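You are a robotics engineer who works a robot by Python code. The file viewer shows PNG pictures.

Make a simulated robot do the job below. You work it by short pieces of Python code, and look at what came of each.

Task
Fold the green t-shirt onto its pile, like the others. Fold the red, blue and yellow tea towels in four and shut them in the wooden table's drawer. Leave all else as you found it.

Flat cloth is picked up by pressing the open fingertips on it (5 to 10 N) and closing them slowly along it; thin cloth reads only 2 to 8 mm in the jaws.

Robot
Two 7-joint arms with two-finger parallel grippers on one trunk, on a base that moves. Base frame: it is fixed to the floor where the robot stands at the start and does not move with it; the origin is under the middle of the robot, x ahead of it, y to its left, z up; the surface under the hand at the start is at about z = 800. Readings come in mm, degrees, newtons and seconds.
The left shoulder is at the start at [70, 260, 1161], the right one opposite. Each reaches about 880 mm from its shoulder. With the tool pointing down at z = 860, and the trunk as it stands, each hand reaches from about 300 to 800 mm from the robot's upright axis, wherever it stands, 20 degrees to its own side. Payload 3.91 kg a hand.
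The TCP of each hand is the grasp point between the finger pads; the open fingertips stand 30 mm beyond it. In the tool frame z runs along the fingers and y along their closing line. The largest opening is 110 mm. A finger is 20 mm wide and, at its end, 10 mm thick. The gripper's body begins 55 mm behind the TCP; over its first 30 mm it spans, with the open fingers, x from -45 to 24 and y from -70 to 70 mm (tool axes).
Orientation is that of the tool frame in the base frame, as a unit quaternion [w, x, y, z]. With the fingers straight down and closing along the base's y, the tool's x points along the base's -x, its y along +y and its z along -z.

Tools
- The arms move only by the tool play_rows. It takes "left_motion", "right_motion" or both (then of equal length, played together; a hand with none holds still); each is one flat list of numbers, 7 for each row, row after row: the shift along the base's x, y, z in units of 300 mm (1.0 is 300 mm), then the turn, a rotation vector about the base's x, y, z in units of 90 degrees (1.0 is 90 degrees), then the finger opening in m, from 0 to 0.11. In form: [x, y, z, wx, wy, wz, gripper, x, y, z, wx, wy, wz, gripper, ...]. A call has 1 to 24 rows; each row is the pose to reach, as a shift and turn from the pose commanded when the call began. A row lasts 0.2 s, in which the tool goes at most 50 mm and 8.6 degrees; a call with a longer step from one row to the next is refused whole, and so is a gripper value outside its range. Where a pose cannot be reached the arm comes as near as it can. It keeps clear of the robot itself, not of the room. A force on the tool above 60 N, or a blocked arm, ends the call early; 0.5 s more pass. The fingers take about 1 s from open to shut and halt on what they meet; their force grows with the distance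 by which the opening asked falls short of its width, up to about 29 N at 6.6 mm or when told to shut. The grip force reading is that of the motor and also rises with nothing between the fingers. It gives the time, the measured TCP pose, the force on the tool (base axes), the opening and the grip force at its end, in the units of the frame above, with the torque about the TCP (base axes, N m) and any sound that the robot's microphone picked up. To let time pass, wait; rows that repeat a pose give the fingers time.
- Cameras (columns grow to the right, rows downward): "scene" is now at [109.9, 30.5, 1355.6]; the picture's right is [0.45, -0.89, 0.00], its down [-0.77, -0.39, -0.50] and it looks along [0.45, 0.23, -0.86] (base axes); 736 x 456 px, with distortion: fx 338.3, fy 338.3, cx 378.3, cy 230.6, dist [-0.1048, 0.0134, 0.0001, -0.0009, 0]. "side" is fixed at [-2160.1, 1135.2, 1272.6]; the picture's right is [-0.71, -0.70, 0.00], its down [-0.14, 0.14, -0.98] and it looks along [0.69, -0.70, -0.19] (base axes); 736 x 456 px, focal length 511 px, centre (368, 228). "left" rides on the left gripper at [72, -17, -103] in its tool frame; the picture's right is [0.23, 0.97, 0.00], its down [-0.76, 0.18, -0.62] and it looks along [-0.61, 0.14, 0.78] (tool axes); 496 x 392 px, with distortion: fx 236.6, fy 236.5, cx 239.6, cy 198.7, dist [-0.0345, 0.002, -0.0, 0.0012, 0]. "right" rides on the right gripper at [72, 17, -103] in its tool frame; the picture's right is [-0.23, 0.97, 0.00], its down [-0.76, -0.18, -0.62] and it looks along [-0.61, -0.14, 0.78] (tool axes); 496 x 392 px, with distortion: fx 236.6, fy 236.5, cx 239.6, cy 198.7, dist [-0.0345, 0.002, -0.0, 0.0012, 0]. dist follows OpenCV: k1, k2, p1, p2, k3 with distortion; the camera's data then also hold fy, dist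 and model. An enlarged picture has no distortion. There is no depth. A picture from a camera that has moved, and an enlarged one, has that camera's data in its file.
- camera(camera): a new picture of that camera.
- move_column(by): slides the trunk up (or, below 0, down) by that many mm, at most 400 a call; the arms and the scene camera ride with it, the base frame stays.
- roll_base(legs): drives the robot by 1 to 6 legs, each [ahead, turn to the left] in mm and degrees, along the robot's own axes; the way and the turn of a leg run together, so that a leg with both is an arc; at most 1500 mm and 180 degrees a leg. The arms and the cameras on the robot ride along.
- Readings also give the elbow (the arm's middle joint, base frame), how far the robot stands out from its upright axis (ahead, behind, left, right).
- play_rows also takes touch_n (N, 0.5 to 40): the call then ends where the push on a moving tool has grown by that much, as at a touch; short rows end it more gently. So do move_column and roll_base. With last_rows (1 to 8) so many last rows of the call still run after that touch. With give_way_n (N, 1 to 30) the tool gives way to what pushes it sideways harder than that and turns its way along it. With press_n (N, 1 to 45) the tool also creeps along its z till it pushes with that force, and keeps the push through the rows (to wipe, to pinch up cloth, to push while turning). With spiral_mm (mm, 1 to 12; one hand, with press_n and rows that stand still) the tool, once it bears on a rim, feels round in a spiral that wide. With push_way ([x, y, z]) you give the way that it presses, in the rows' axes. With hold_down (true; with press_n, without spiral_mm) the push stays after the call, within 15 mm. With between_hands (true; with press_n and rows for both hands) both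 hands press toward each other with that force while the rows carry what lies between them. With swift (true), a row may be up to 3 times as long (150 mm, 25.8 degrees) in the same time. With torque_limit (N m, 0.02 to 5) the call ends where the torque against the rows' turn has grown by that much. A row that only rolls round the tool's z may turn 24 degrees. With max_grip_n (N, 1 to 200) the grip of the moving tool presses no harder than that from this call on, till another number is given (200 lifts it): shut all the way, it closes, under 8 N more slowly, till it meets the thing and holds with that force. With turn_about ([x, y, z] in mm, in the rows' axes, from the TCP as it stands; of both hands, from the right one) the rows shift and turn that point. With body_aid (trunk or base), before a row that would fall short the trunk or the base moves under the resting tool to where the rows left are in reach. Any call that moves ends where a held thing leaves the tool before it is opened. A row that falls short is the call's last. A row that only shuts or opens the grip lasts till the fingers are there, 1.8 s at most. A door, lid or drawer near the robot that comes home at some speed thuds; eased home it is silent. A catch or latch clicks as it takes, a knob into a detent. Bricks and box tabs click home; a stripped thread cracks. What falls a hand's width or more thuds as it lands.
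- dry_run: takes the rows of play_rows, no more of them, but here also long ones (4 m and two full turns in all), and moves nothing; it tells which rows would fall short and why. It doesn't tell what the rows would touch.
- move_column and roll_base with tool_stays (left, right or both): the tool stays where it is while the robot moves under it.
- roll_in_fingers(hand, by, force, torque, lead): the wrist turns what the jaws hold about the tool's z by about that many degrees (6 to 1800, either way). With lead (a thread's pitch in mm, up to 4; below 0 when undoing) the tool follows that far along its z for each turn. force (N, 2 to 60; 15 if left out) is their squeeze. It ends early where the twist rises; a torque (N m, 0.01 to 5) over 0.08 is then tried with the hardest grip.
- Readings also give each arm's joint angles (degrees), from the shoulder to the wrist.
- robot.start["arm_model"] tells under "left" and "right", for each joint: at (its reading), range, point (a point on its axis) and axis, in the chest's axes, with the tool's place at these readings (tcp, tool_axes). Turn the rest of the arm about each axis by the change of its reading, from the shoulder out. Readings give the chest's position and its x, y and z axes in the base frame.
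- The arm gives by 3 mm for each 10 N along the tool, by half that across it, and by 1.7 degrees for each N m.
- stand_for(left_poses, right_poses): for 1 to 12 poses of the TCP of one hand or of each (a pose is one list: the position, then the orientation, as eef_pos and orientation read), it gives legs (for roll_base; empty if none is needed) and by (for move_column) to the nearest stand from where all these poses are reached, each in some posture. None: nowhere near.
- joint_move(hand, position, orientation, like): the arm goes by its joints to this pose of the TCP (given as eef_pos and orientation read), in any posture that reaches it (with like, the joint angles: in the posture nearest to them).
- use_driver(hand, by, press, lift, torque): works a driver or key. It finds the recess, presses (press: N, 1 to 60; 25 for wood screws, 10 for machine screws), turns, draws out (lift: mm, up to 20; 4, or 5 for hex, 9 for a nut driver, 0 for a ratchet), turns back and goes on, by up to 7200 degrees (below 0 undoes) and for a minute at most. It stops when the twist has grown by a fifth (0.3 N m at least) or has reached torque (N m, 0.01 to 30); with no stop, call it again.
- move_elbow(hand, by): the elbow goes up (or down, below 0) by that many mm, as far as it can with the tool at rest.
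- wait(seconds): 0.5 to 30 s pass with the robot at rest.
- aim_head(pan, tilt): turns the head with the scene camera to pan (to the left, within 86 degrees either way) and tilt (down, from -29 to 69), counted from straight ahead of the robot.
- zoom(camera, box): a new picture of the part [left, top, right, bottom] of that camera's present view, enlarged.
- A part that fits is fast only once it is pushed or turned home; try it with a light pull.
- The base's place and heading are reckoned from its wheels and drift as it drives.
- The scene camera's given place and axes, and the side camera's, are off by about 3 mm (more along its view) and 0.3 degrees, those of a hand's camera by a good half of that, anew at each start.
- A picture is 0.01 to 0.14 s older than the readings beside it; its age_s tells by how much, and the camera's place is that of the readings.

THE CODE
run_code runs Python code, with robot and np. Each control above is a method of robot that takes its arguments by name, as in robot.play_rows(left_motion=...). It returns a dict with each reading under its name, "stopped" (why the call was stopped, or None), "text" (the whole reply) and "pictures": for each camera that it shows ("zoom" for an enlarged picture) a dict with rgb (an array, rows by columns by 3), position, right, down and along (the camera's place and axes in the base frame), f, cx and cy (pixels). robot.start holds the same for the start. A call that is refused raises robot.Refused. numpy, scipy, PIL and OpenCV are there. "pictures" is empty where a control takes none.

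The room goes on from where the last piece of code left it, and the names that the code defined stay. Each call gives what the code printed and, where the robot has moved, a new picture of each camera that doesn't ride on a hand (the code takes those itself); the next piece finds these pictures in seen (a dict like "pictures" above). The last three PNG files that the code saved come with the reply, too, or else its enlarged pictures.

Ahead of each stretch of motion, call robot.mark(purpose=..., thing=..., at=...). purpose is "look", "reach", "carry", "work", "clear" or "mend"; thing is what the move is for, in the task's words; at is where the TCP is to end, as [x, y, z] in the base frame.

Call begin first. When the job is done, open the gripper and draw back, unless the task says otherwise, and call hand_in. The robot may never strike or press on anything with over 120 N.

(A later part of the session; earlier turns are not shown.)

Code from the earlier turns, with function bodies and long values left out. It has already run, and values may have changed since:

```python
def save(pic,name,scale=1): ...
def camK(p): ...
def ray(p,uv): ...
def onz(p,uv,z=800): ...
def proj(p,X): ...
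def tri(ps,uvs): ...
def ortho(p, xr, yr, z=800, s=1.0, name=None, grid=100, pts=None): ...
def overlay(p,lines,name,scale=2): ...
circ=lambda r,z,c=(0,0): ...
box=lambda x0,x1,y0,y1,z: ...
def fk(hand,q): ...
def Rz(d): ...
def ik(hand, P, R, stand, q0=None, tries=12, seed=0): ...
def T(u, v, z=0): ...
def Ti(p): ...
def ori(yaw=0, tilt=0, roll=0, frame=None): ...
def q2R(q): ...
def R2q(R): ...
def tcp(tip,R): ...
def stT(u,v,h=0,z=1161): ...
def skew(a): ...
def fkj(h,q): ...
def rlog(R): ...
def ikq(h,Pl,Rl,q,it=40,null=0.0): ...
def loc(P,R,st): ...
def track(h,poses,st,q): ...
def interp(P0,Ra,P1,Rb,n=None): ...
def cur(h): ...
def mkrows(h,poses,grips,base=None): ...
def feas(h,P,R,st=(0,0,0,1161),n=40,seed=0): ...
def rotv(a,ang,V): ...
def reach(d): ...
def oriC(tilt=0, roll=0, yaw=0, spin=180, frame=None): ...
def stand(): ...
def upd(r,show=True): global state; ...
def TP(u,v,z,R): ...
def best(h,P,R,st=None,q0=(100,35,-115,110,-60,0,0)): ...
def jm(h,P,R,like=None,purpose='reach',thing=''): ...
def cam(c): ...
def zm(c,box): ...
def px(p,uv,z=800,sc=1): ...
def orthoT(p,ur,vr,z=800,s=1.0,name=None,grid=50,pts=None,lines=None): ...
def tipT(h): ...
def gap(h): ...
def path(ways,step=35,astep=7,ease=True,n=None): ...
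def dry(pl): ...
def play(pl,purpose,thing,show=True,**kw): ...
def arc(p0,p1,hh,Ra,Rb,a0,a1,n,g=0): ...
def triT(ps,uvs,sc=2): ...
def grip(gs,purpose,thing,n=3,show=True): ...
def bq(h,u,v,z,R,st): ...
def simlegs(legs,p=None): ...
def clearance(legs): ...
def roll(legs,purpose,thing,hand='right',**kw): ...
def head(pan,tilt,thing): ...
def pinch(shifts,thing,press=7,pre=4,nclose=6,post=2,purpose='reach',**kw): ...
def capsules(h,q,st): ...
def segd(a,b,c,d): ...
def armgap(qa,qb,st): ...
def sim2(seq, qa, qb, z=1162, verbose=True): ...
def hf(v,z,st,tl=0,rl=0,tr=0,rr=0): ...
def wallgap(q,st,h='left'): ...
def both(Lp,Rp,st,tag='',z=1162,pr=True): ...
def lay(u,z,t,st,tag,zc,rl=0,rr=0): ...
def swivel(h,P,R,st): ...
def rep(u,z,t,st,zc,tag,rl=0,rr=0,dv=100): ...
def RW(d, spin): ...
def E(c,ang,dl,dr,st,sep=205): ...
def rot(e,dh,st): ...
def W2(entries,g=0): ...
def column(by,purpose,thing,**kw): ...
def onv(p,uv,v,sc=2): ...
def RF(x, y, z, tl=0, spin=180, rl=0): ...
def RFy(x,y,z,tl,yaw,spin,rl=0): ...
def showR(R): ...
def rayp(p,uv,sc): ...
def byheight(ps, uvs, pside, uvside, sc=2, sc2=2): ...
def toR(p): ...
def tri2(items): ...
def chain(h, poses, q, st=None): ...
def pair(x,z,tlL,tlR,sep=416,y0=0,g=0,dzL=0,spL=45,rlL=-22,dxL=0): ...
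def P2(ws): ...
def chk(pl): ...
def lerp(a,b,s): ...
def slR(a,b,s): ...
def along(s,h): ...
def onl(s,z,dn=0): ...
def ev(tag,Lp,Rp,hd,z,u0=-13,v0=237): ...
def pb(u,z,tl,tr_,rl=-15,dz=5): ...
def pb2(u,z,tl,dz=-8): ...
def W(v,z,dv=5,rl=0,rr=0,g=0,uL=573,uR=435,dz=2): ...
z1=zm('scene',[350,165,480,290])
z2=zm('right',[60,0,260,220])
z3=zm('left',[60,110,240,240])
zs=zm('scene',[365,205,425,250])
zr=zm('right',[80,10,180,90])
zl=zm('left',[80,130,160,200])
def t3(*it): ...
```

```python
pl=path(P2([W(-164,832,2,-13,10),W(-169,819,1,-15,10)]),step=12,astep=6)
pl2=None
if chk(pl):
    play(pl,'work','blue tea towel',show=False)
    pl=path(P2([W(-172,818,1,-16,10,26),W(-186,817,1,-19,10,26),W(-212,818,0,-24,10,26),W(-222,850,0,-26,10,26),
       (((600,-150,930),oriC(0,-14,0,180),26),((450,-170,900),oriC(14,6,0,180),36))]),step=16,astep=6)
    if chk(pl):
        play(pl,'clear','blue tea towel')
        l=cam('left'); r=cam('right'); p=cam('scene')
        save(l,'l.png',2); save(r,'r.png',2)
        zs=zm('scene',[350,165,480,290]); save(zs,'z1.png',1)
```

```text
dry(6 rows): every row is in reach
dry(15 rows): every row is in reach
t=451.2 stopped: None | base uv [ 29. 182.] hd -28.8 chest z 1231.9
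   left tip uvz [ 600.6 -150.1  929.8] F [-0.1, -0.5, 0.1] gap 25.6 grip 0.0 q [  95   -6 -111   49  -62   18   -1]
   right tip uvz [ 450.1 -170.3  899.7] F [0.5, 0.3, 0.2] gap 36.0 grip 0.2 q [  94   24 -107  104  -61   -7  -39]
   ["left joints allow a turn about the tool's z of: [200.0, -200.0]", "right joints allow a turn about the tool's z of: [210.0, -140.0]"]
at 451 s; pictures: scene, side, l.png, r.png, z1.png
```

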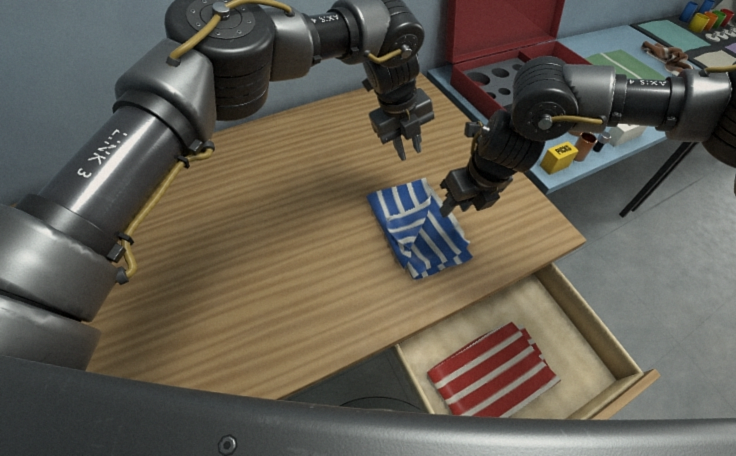

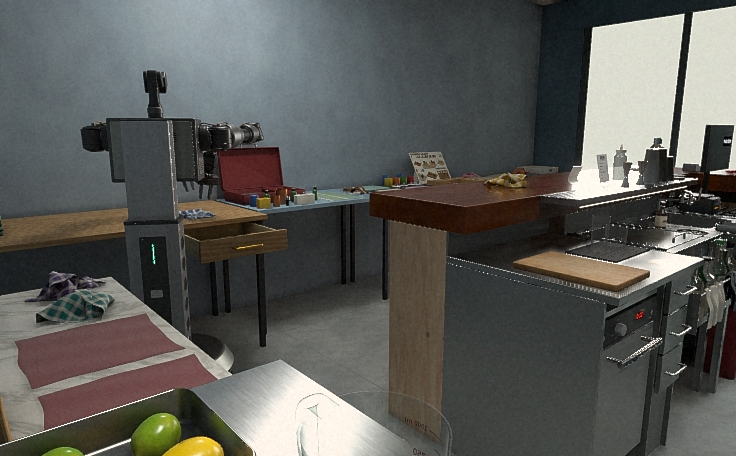

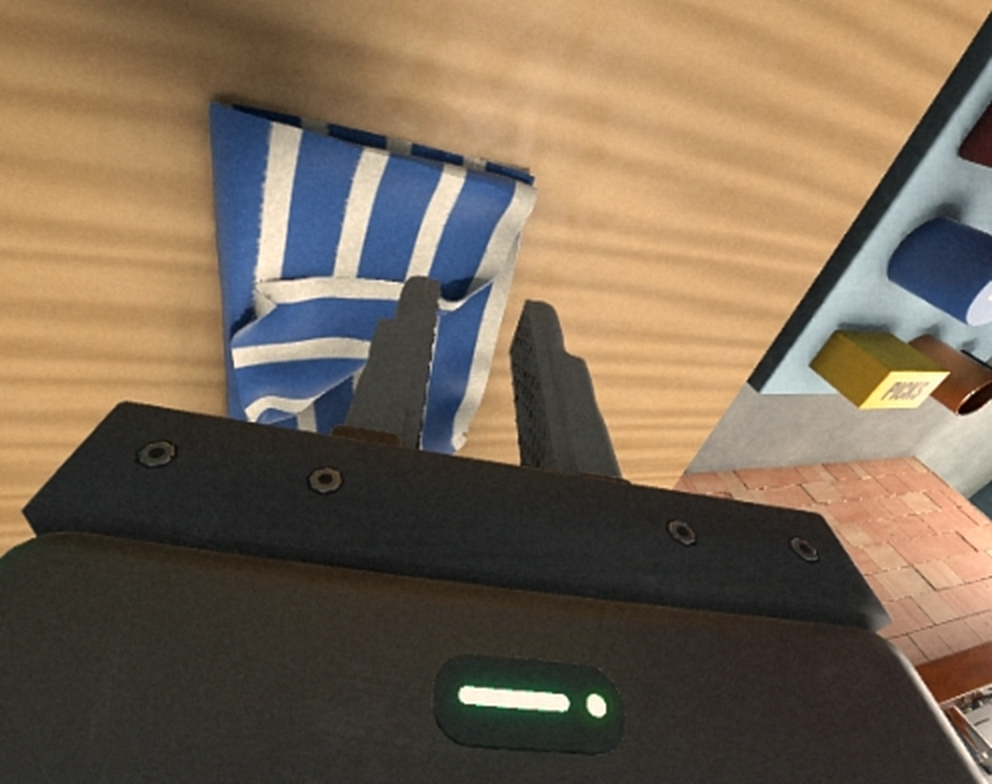

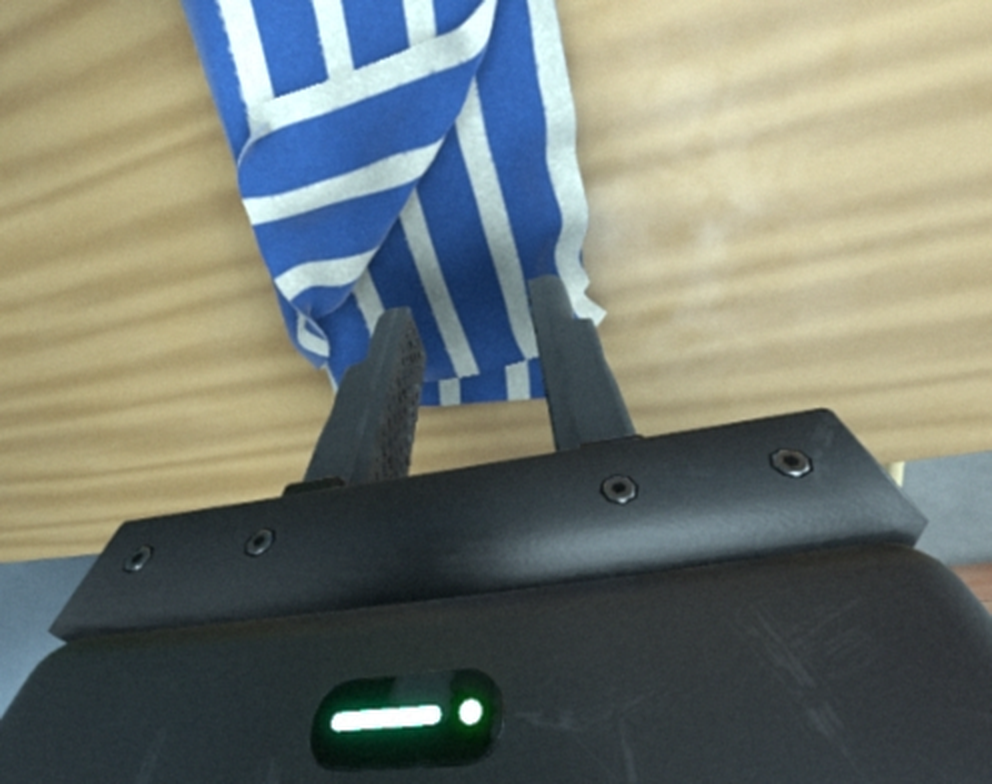

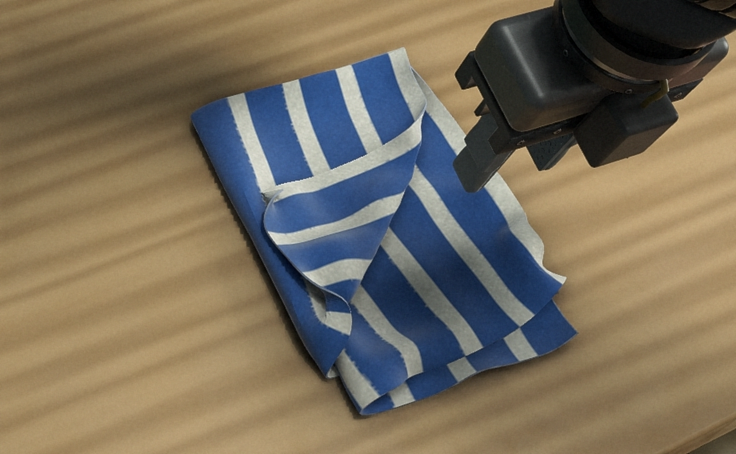

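```python
zs=zm('scene',[365,205,425,250]); save(zs,'z1.png',1)
zr=zm('right',[90,30,180,110]); save(zr,'z2.png',1)
zl=zm('left',[100,120,180,190]); save(zl,'z3.png',1)
```

```text
at 451 s; pictures: z1.png, z2.png, z3.png
```

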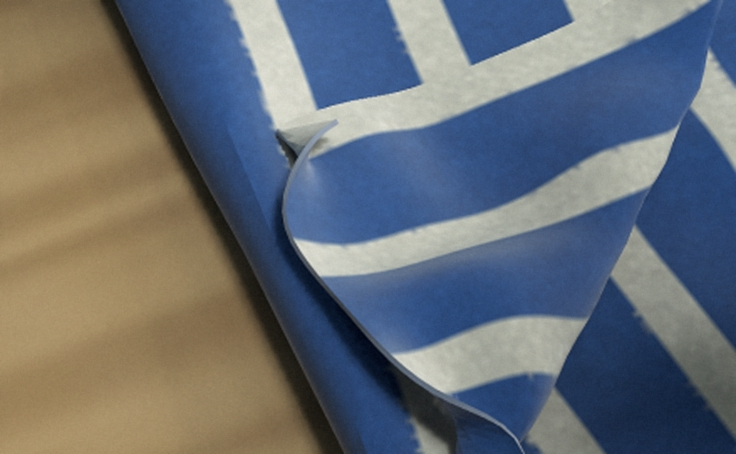

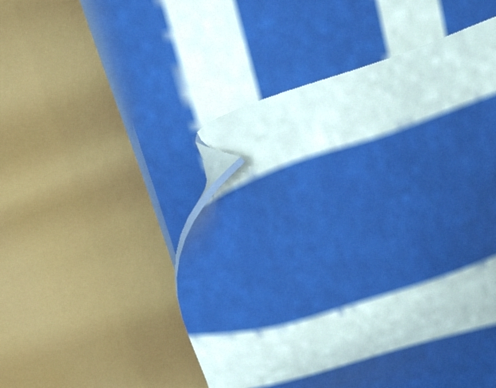

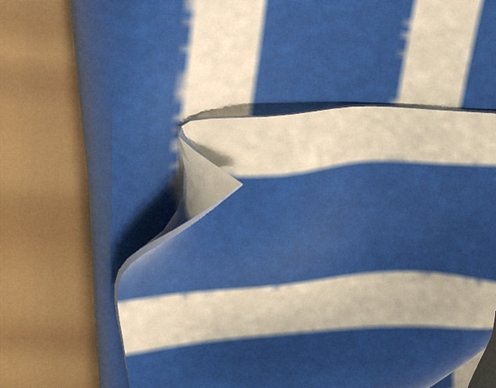

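```python
print('tip',t3((zs,(338,121)),(zr,(244,160)),(zl,(243,184))))
print('base',t3((zs,(277,131)),(zr,(197,134)),(zl,(180,124))))
print('hem@stripe2 far',t3((zs,(293,239)),(zr,(188,335)),(zl,(117,301))))
print('hem@stripe2 near',t3((zs,(322,277)),(zl,(126,356))))
print('stripe under meets flap edge', t3((zs,(318,110)),(zr,(260,99)),(zl,(255,103))))
orthoT(cam('scene'),(350,660),(-260,0),z=812,s=3,name='o.png',grid=20)
```

```text
tip (array([534.9, -80.9, 821.7]), [2.3, 1.6, 1.6])
base (array([542.7, -69.6, 815. ]), [2.5, 1.8, 1.7])
hem@stripe2 far (array([508.6, -57.3, 825.1]), [2.3, 1.6, 1.5])
hem@stripe2 near (array([496.2, -58.9, 825.1]), [1.6, 1.6])
stripe under meets flap edge (array([546.4, -82.4, 810.5]), [1.9, 1.5, 1.5])
at 451 s; pictures: o.png
```

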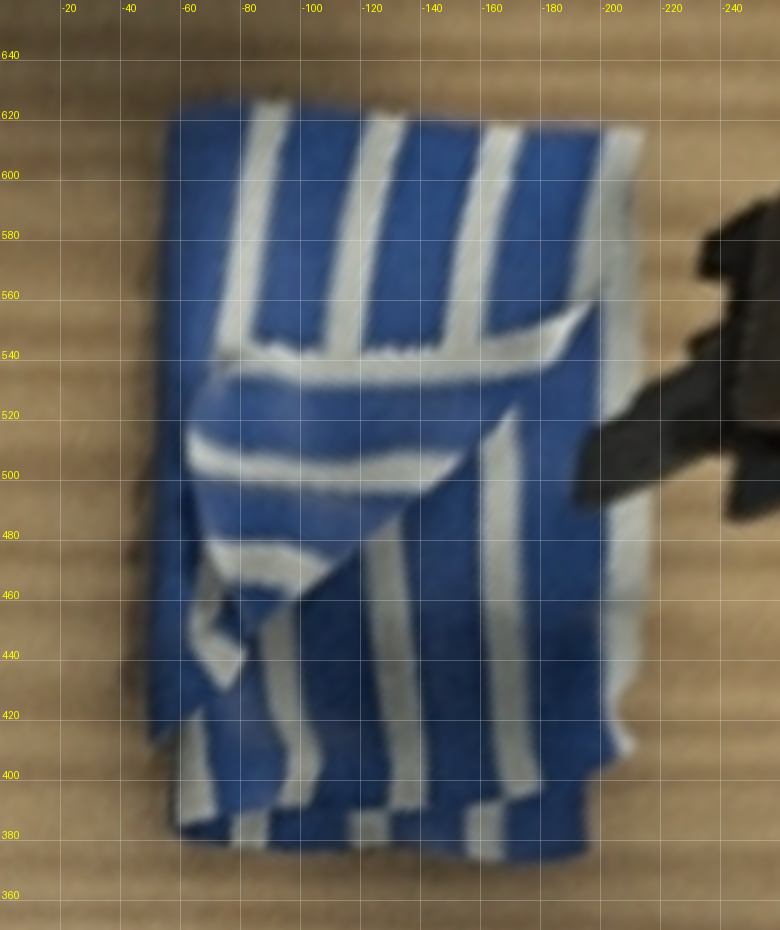

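```python
pl=path(P2([
 (((600,0,935),oriC(-3,-6,0,180),40),((480,-130,885),oriC(10,3,0,180),36)),
 (((590,120,930),oriC(-5,0,0,180),56),((521,-68,845),oriC(5,0,0,180),36)),
]),step=35,astep=7)
if chk(pl):
    play(pl,'mend','blue tea towel',show=True)
    r=cam('right'); save(r,'r.png',2)
    zr=zm('right',[160,80,320,210]); save(zr,'z2.png',1.5)
    zs=zm('scene',[365,195,435,250]); save(zs,'z1.png',1)
```

```text
dry(10 rows): every row is in reach
t=453.8 stopped: None | base uv [ 29. 182.] hd -28.8 chest z 1233.8
   left tip uvz [589.8 120.1 930.4] F [0.3, -1.1, -0.1] gap 54.4 grip 0.0 q [ 102   28 -112   98  -71   13    9]
   right tip uvz [521.  -68.1 844.7] F [0.2, 0.4, 0.4] gap 36.0 grip 0.0 q [  89   -4 -111   73  -67    2  -41]
   ["left joints allow a turn about the tool's z of: [190.0, -160.0]", "right joints allow a turn about the tool's z of: [220.0, -150.0]"]
at 454 s; pictures: scene, side, r.png, z2.png, z1.png
```

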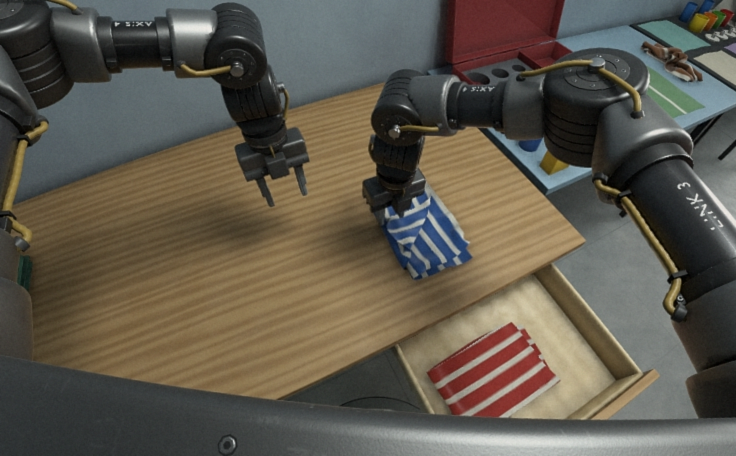

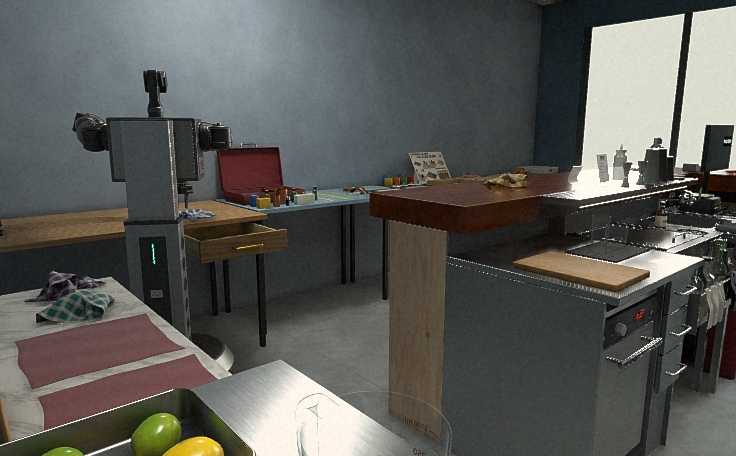

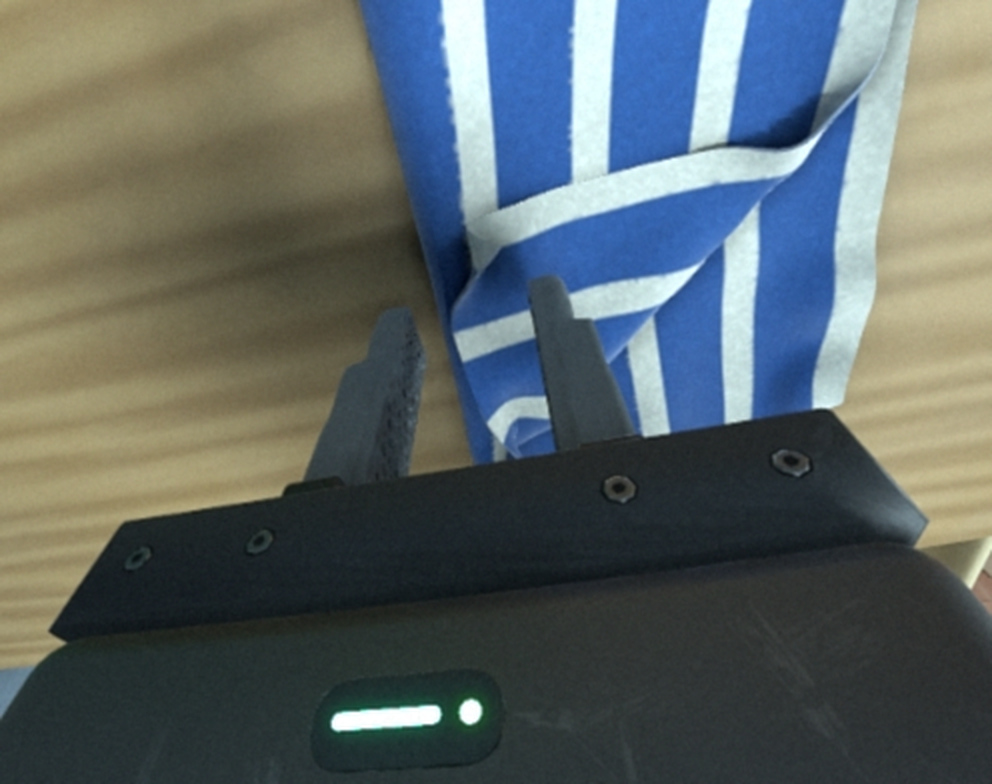

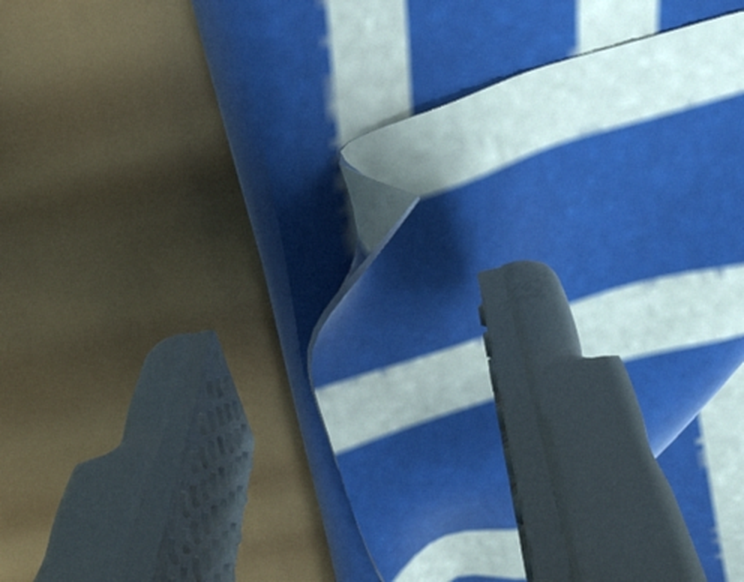

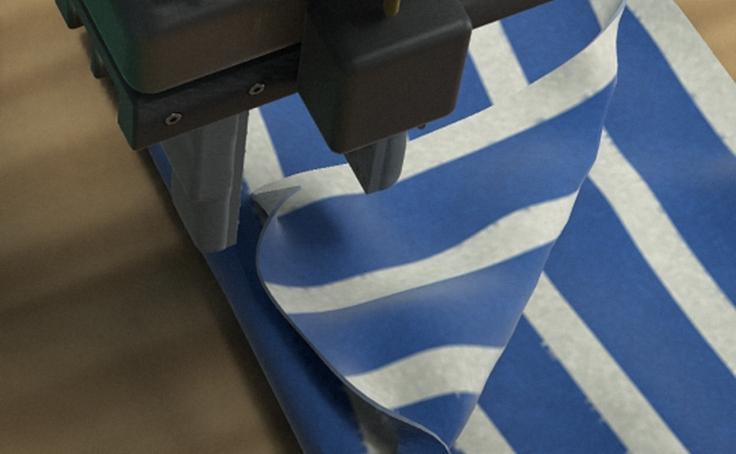

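```python
R5=oriC(5,0,0,180)
pl=path({'right':[((523,-69,815.5),R5,36)]},step=10)
play(pl,'mend','blue tea towel',show=True)
pl=path({'right':[((523,-72,815.3),R5,0)]},n=6)
print(pl['right'][1])
play(pl,'mend','blue tea towel',show=True)
zr=zm('right',[160,80,320,210]); save(zr,'z2.png',1.5)
zs=zm('scene',[365,195,435,250]); save(zs,'z1.png',1)
```

```text
t=455.2 stopped: None | base uv [ 29. 182.] hd -28.8 chest z 1233.8
   left tip uvz [590.  120.2 930.3] F [0.3, -1.1, 0.0] gap 54.4 grip 0.1 q [ 102   28 -112   98  -71   13    9]
   right tip uvz [523.  -68.9 815.6] F [0.0, 0.1, 0.4] gap 36.0 grip 0.0 q [  86   -5 -113   69  -64    0  -43]
   ["right joints allow a turn about the tool's z of: [220.0, -150.0]"]
[np.float64(33.75), np.float64(27.0), np.float64(18.0), np.float64(9.000000000000007), np.float64(2.25), np.float64(0.0)]
t=456.9 stopped: None | base uv [ 29. 182.] hd -28.8 chest z 1233.8
   left tip uvz [589.8 120.4 930.4] F [0.2, -1.1, 0.1] gap 54.4 grip 0.1 q [ 102   28 -112   98  -71   13    9]
   right tip uvz [524.  -71.2 816. ] F [0.2, 1.1, 3.0] gap 4.0 grip 19.0 q [  86   -5 -112   69  -64    1  -43]
   ["right joints allow a turn about the tool's z of: [230.0, -150.0]"]
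at 457 s; pictures: scene, side, z2.png, z1.png
```

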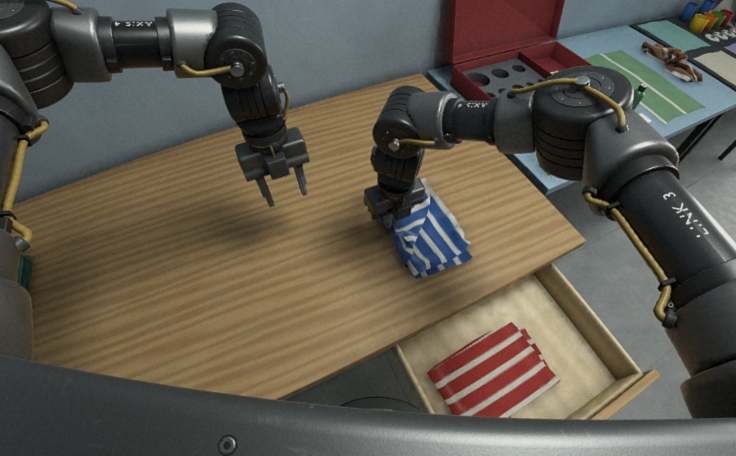

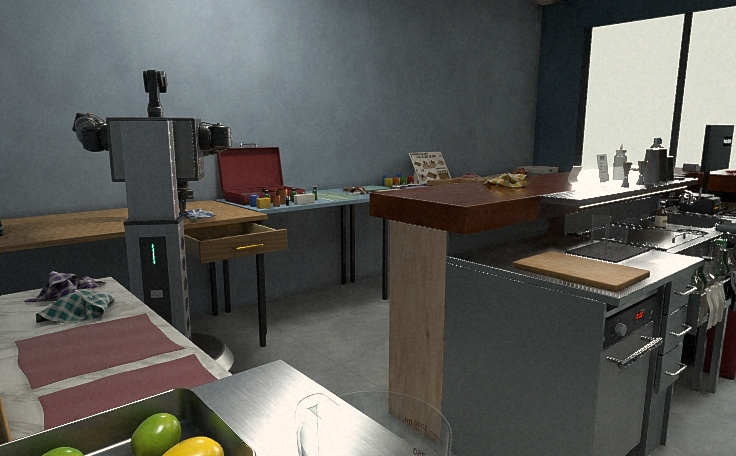

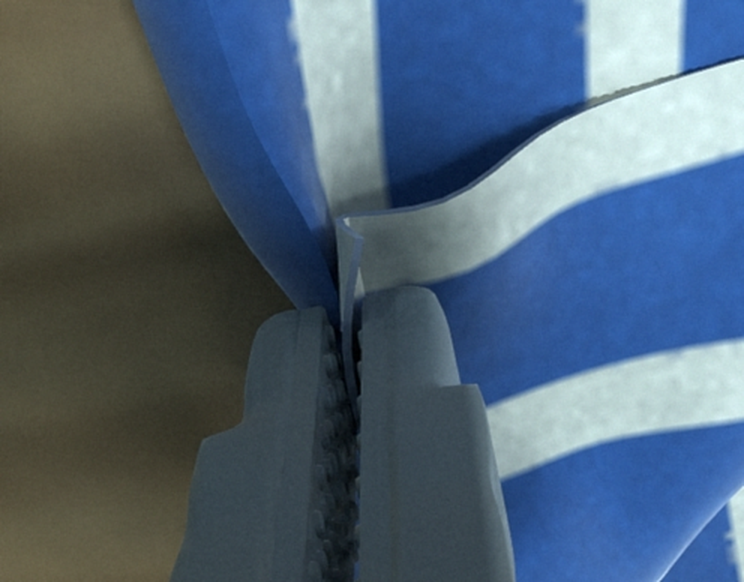

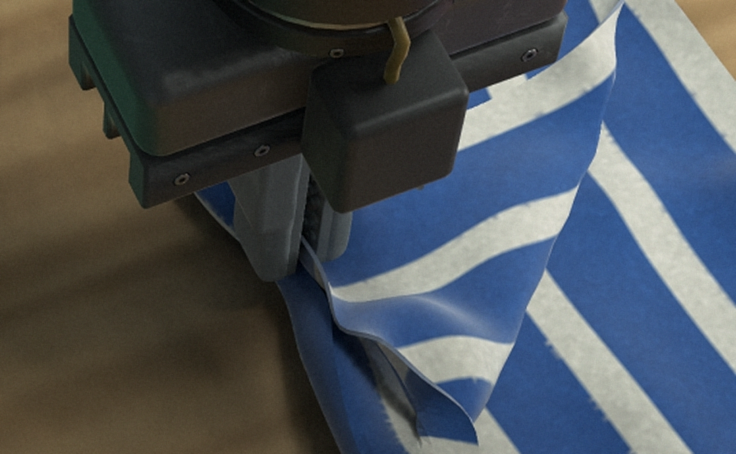

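```python
pl=path({'right':[((521,-75,832),R5,0)]},n=3)
play(pl,'mend','blue tea towel',show=True)
zr=zm('right',[160,80,320,210]); save(zr,'z2.png',1.5)
zs=zm('scene',[365,195,435,250]); save(zs,'z1.png',1)
```

```text
t=458.5 stopped: None | base uv [ 29. 182.] hd -28.8 chest z 1233.8
   left tip uvz [590.  120.1 930.4] F [0.2, -1.1, -0.1] gap 54.4 grip 0.0 q [ 102   28 -112   98  -71   13    9]
   right tip uvz [520.3 -74.7 831.4] F [0.5, 0.5, 0.3] gap 3.6 grip 18.3 q [  88   -4 -112   72  -66    1  -42]
   ["right joints allow a turn about the tool's z of: [220.0, -150.0]"]
at 459 s; pictures: scene, side, z2.png, z1.png
```

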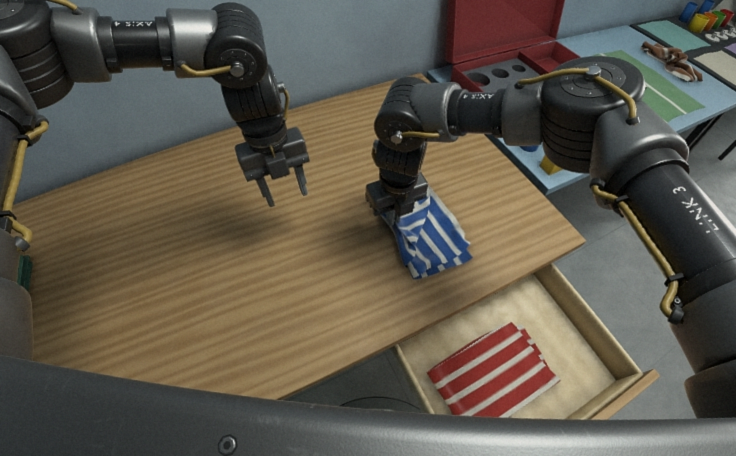

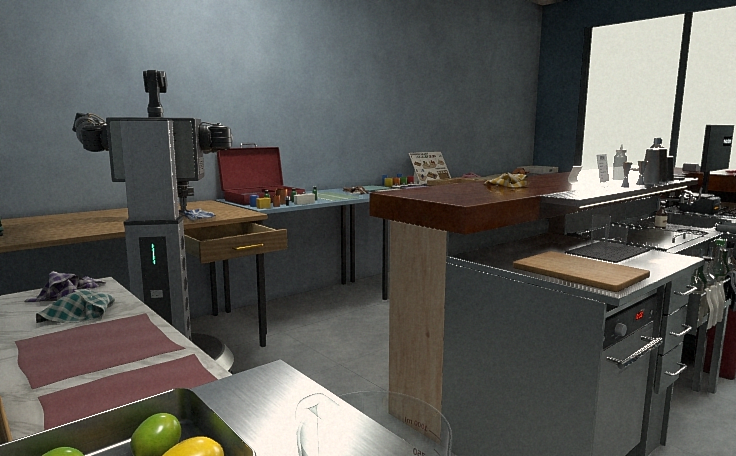

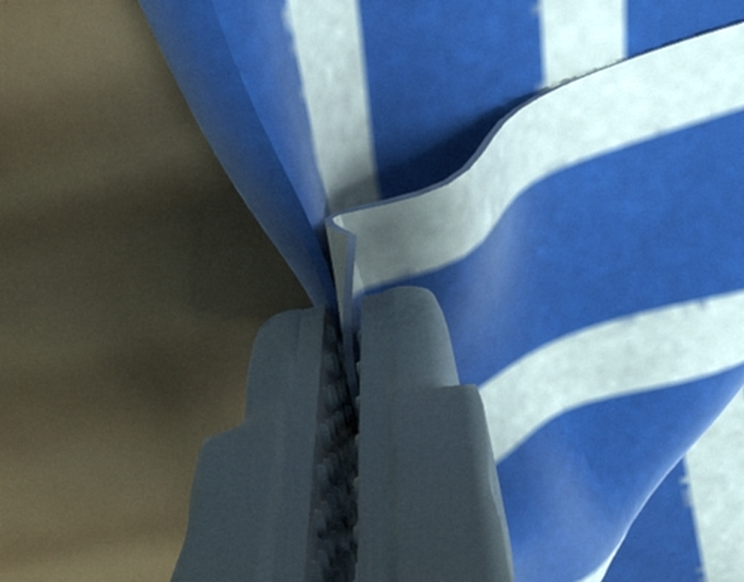

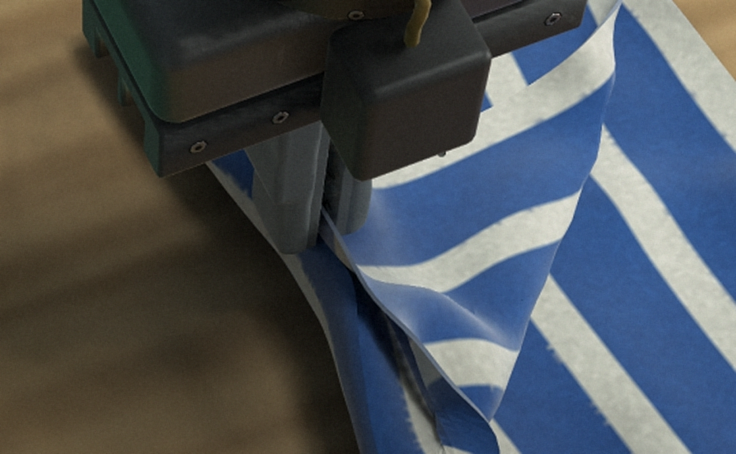

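```python
pl=path({'right':[((523,-72,822),R5,0),((523,-72,821.5),R5,18),((523,-72,821.5),R5,18)]},n=5)
print(np.round(pl['right'][1]))
play(pl,'mend','blue tea towel',show=True)
zr=zm('right',[160,80,320,210]); save(zr,'z2.png',1.5)
zs=zm('scene',[365,195,435,250]); save(zs,'z1.png',1)
zl=cam('left'); save(zl,'l.png',2)
```

```text
[ 0.  1. 10. 17. 18.]
t=460.0 stopped: None | base uv [ 29. 182.] hd -28.8 chest z 1233.8
   left tip uvz [589.9 120.2 930.4] F [0.2, -1.1, -0.1] gap 54.4 grip 0.0 q [ 102   28 -112   98  -71   13    9]
   right tip uvz [522.5 -72.2 821.1] F [0.1, 0.4, 0.4] gap 16.8 grip 0.1 q [  87   -4 -112   70  -65    1  -43]
   ["right joints allow a turn about the tool's z of: [220.0, -150.0]"]
at 460 s; pictures: scene, side, z2.png, z1.png, l.png
```

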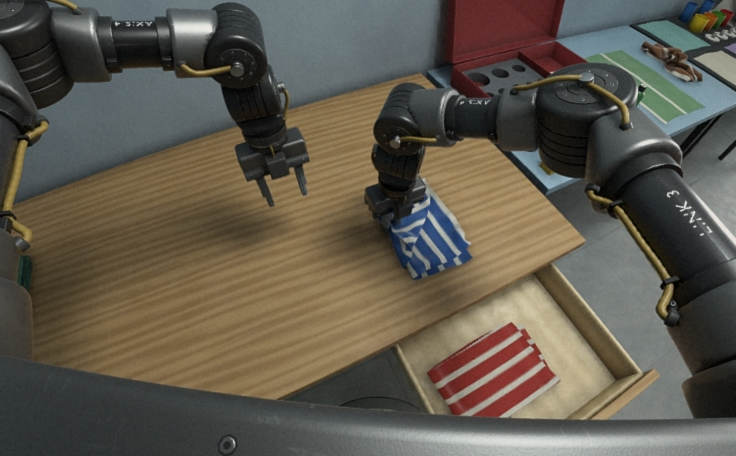

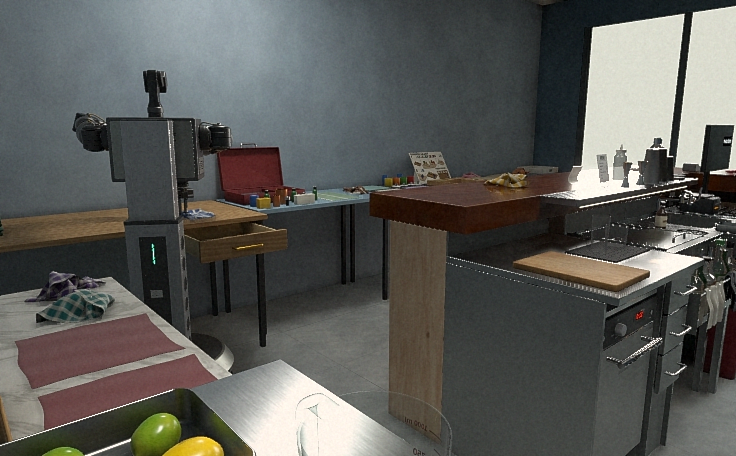

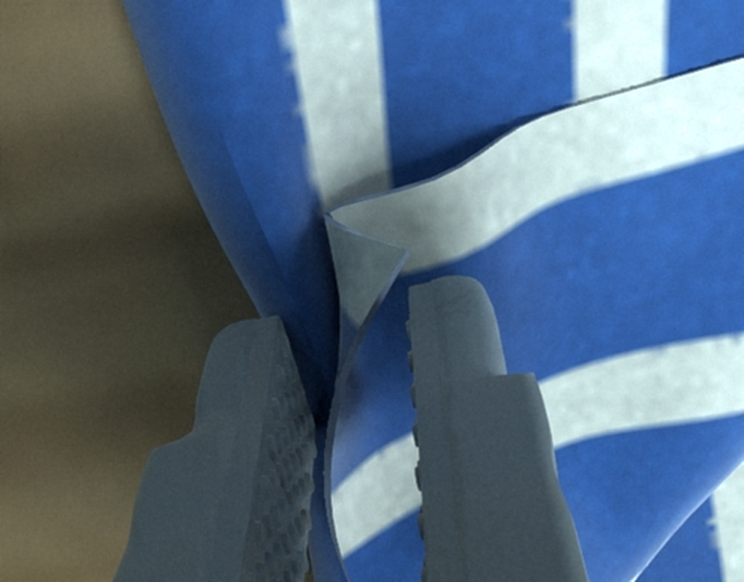

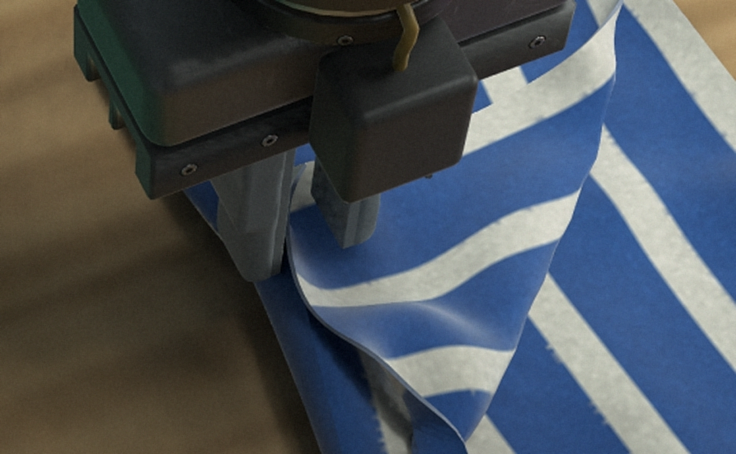

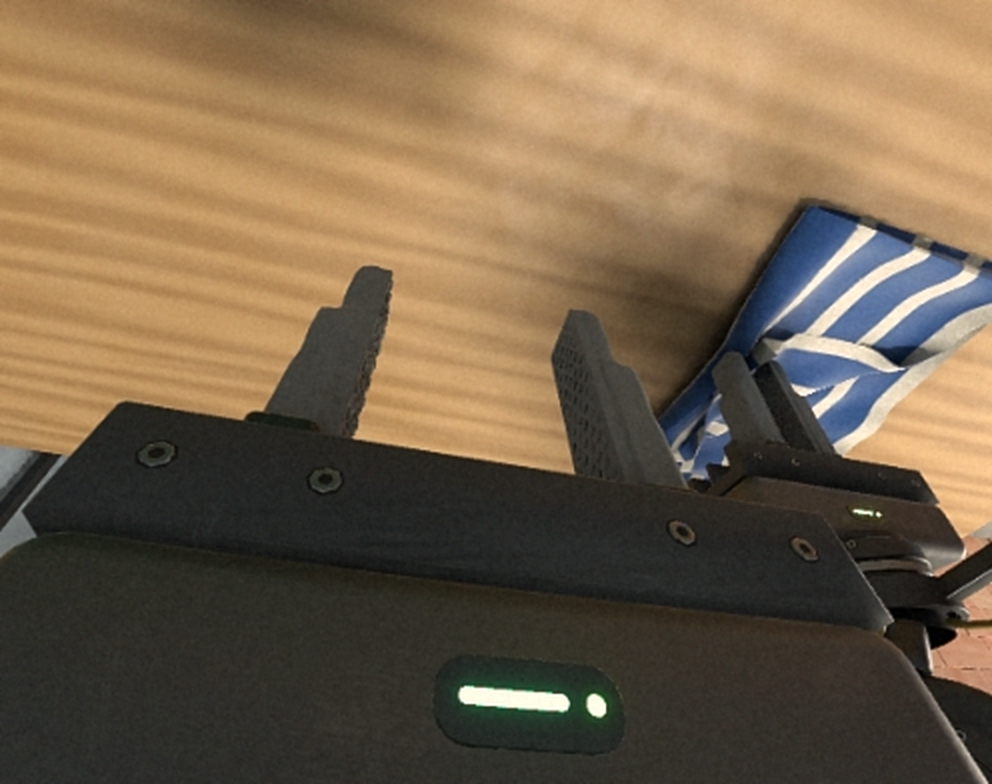

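```python
zl=zm('left',[340,150,420,220]); save(zl,'z3.png',2)
```

```text
at 460 s; pictures: z3.png
```

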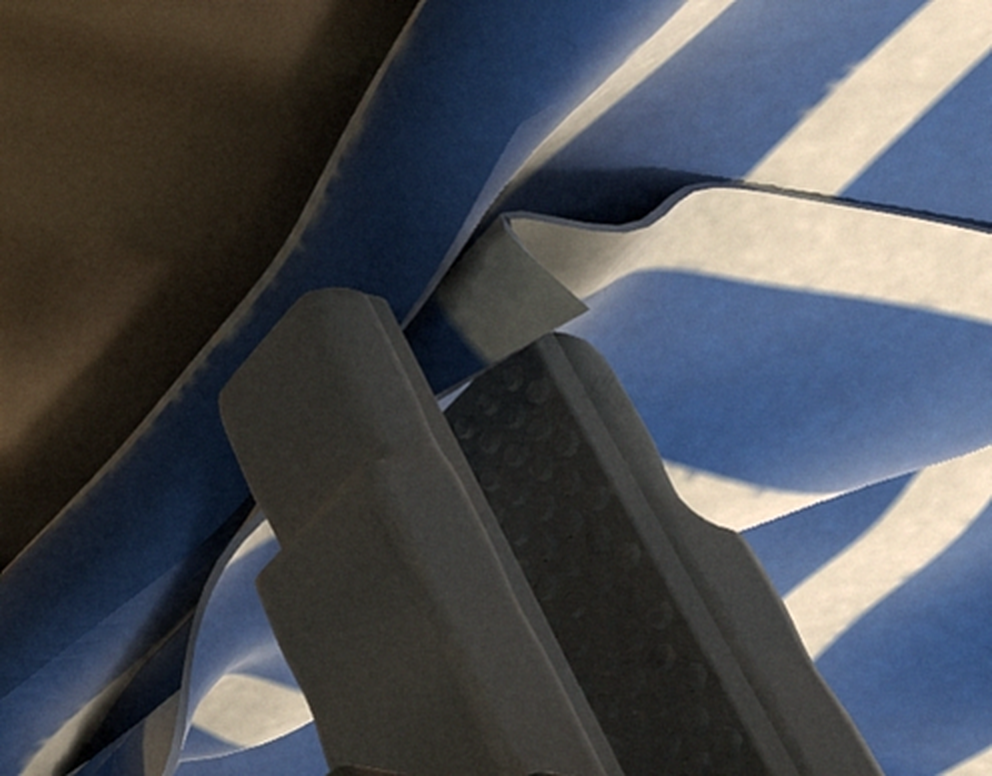

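```python
pl=path({'right':[((522,-65.5,821.2),R5,0)]},n=5)
play(pl,'mend','blue tea towel',show=False)
pl=path({'right':[((519,-72,840),oriC(5,0,0,175),0)]},n=3)
play(pl,'mend','blue tea towel',show=True)
zr=zm('right',[160,80,320,210]); save(zr,'z2.png',1.5)
zl=zm('left',[330,150,430,240]); save(zl,'z3.png',1.5)
```

```text
t=462.9 stopped: None | base uv [ 29. 182.] hd -28.8 chest z 1233.8
   left tip uvz [590.1 120.3 930.2] F [0.4, -1.2, -0.1] gap 54.4 grip 0.1 q [ 102   28 -112   98  -71   13    9]
   right tip uvz [519.7 -72.2 840.3] F [0.0, 0.3, 0.3] gap 3.2 grip 28.8 q [  88   -4 -110   73  -68    0  -36]
   ["right joints allow a turn about the tool's z of: [210.0, -160.0]"]
at 463 s; pictures: scene, side, z2.png, z3.png
```

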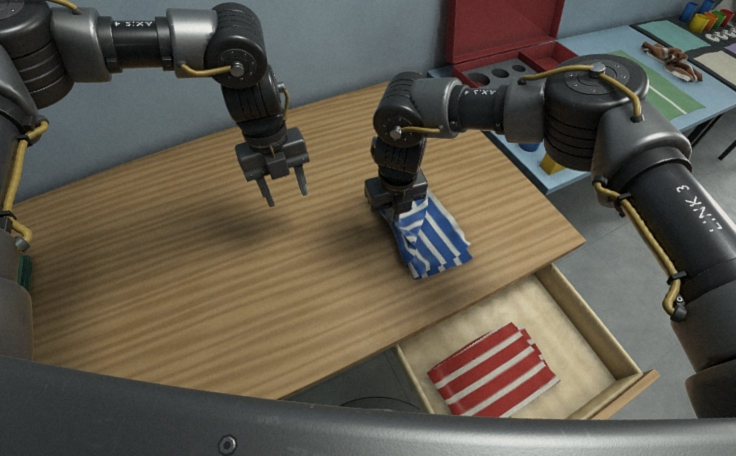

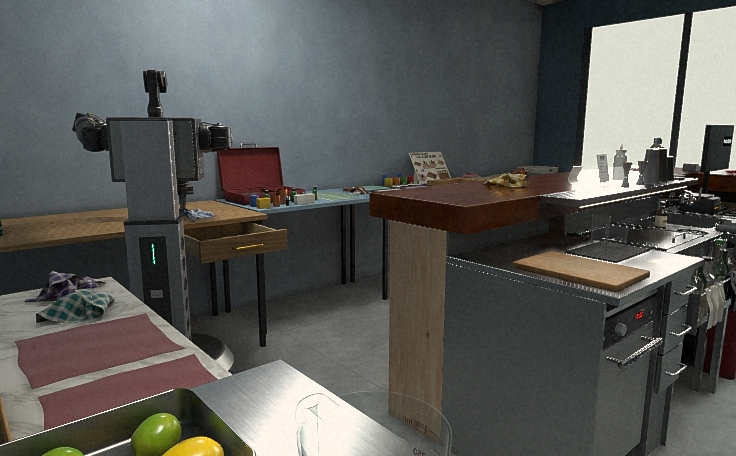

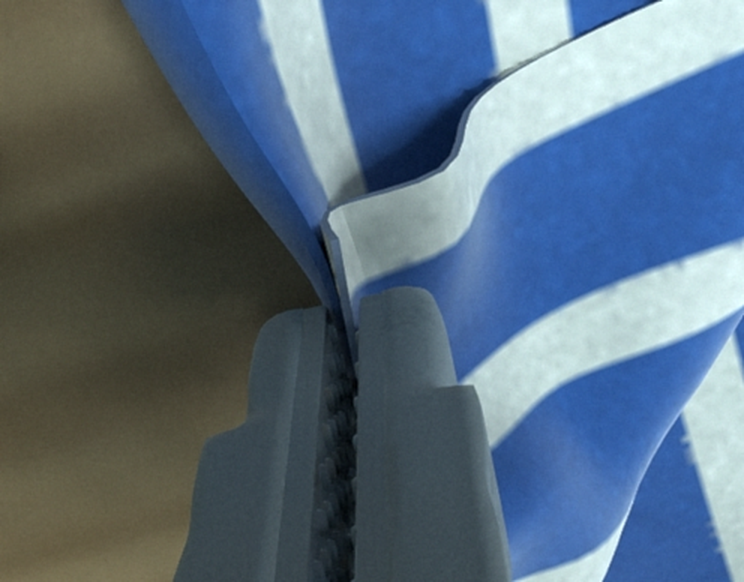

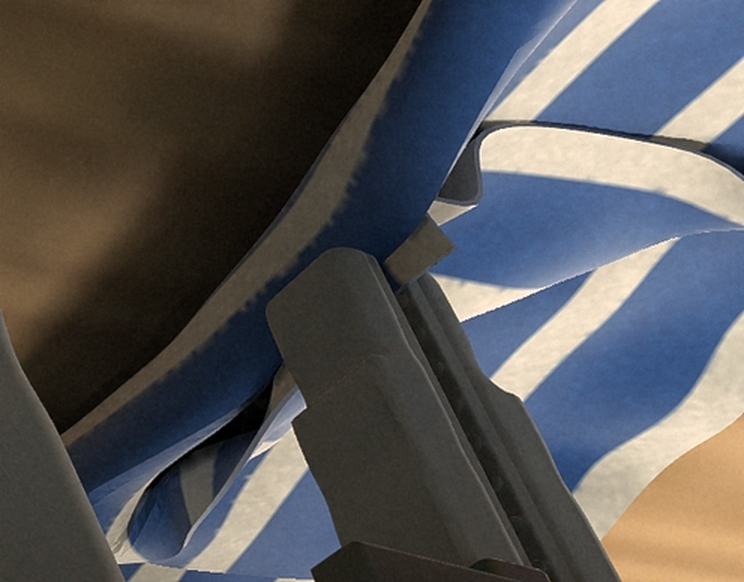

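```python
pl=path({'right':[((522,-65,822),R5,0),((522,-64,822),R5,22),((522,-64,823),R5,22)]},n=6)
play(pl,'mend','blue tea towel',show=False)
pl=path({'right':[((522,-78,823),R5,22),((520,-96,819),R5,22)]},n=5)
play(pl,'mend','blue tea towel',show=True)
zr=zm('right',[160,80,320,210]); save(zr,'z2.png',1.5)
zl=zm('left',[340,150,440,240]); save(zl,'z3.png',1.5)
zs=zm('scene',[365,195,435,250]); save(zs,'z1.png',1)
```

```text
t=466.5 stopped: None | base uv [ 29. 182.] hd -28.8 chest z 1233.8
   left tip uvz [589.9 120.1 930.4] F [0.3, -1.2, -0.1] gap 54.4 grip 0.2 q [ 102   28 -112   98  -71   13    9]
   right tip uvz [520.1 -96.1 818.8] F [0.1, 0.4, 0.5] gap 23.2 grip 0.0 q [  87   -1 -112   71  -64    1  -45]
   ["right joints allow a turn about the tool's z of: [230.0, -150.0]"]
at 467 s; pictures: scene, side, z2.png, z3.png, z1.png
```

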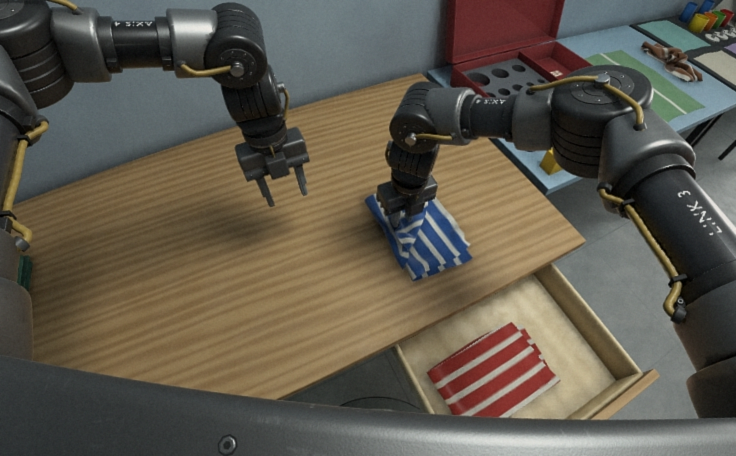

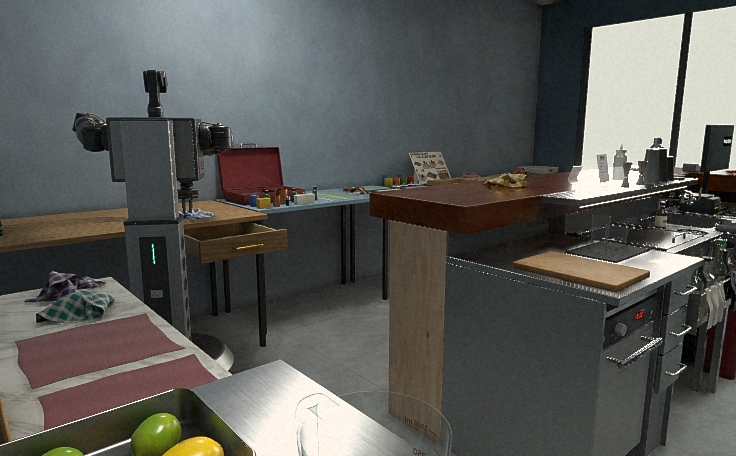

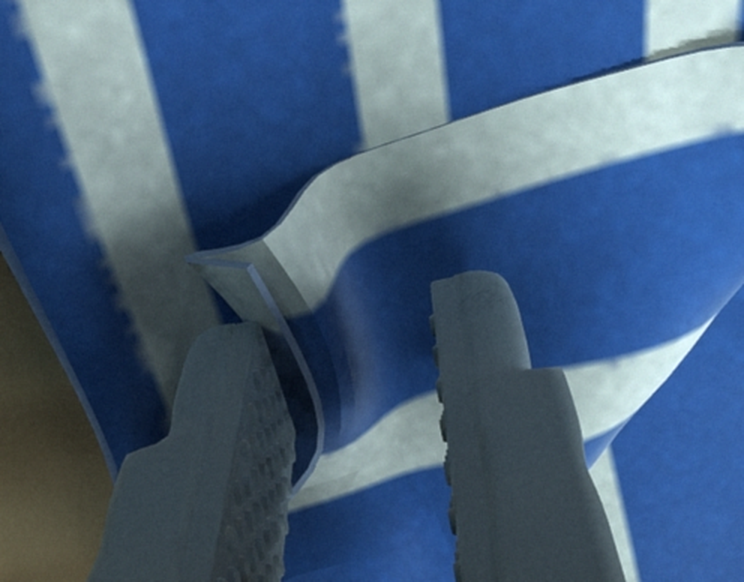

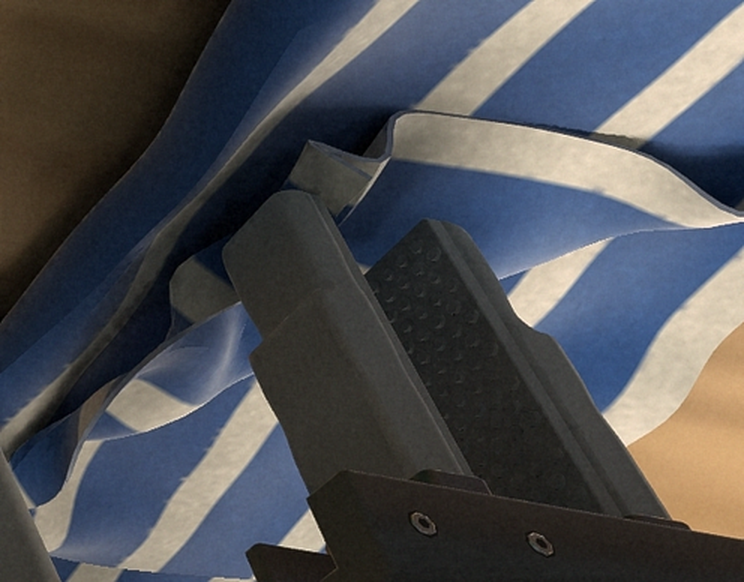

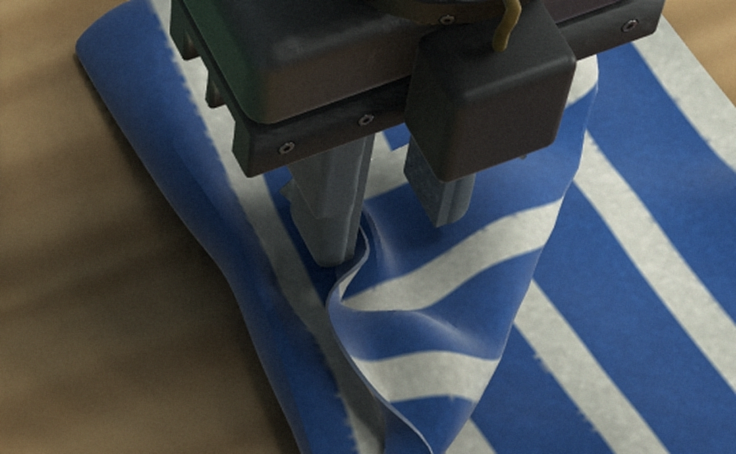

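```python
pl=path({'right':[((521,-92,819),R5,0)]},n=5)
play(pl,'mend','blue tea towel',show=False)
pl=path({'right':[((510,-98,842),oriC(5,0,0,170),0),((492,-113,862),oriC(6,0,0,155),0)]},step=18)
play(pl,'mend','blue tea towel',show=True)
save(cam('right'),'r.png',1.5)
zl=zm('left',[340,130,496,270]); save(zl,'z3.png',1.5)
zs=zm('scene',[350,165,480,290]); save(zs,'z1.png',1)
```

```text
t=469.4 stopped: None | base uv [ 29. 182.] hd -28.8 chest z 1234.0
   left tip uvz [590.  120.2 930.3] F [0.7, -1.0, -0.1] gap 54.4 grip 0.0 q [ 102   28 -112   98  -71   13    9]
   right tip uvz [ 491.4 -112.1  862.2] F [0.3, 0.3, 0.2] gap 2.4 grip 28.7 q [  89    6 -105   84  -71   -4  -15]
   ["right joints allow a turn about the tool's z of: [190.0, -170.0]"]
at 469 s; pictures: scene, side, r.png, z3.png, z1.png
```

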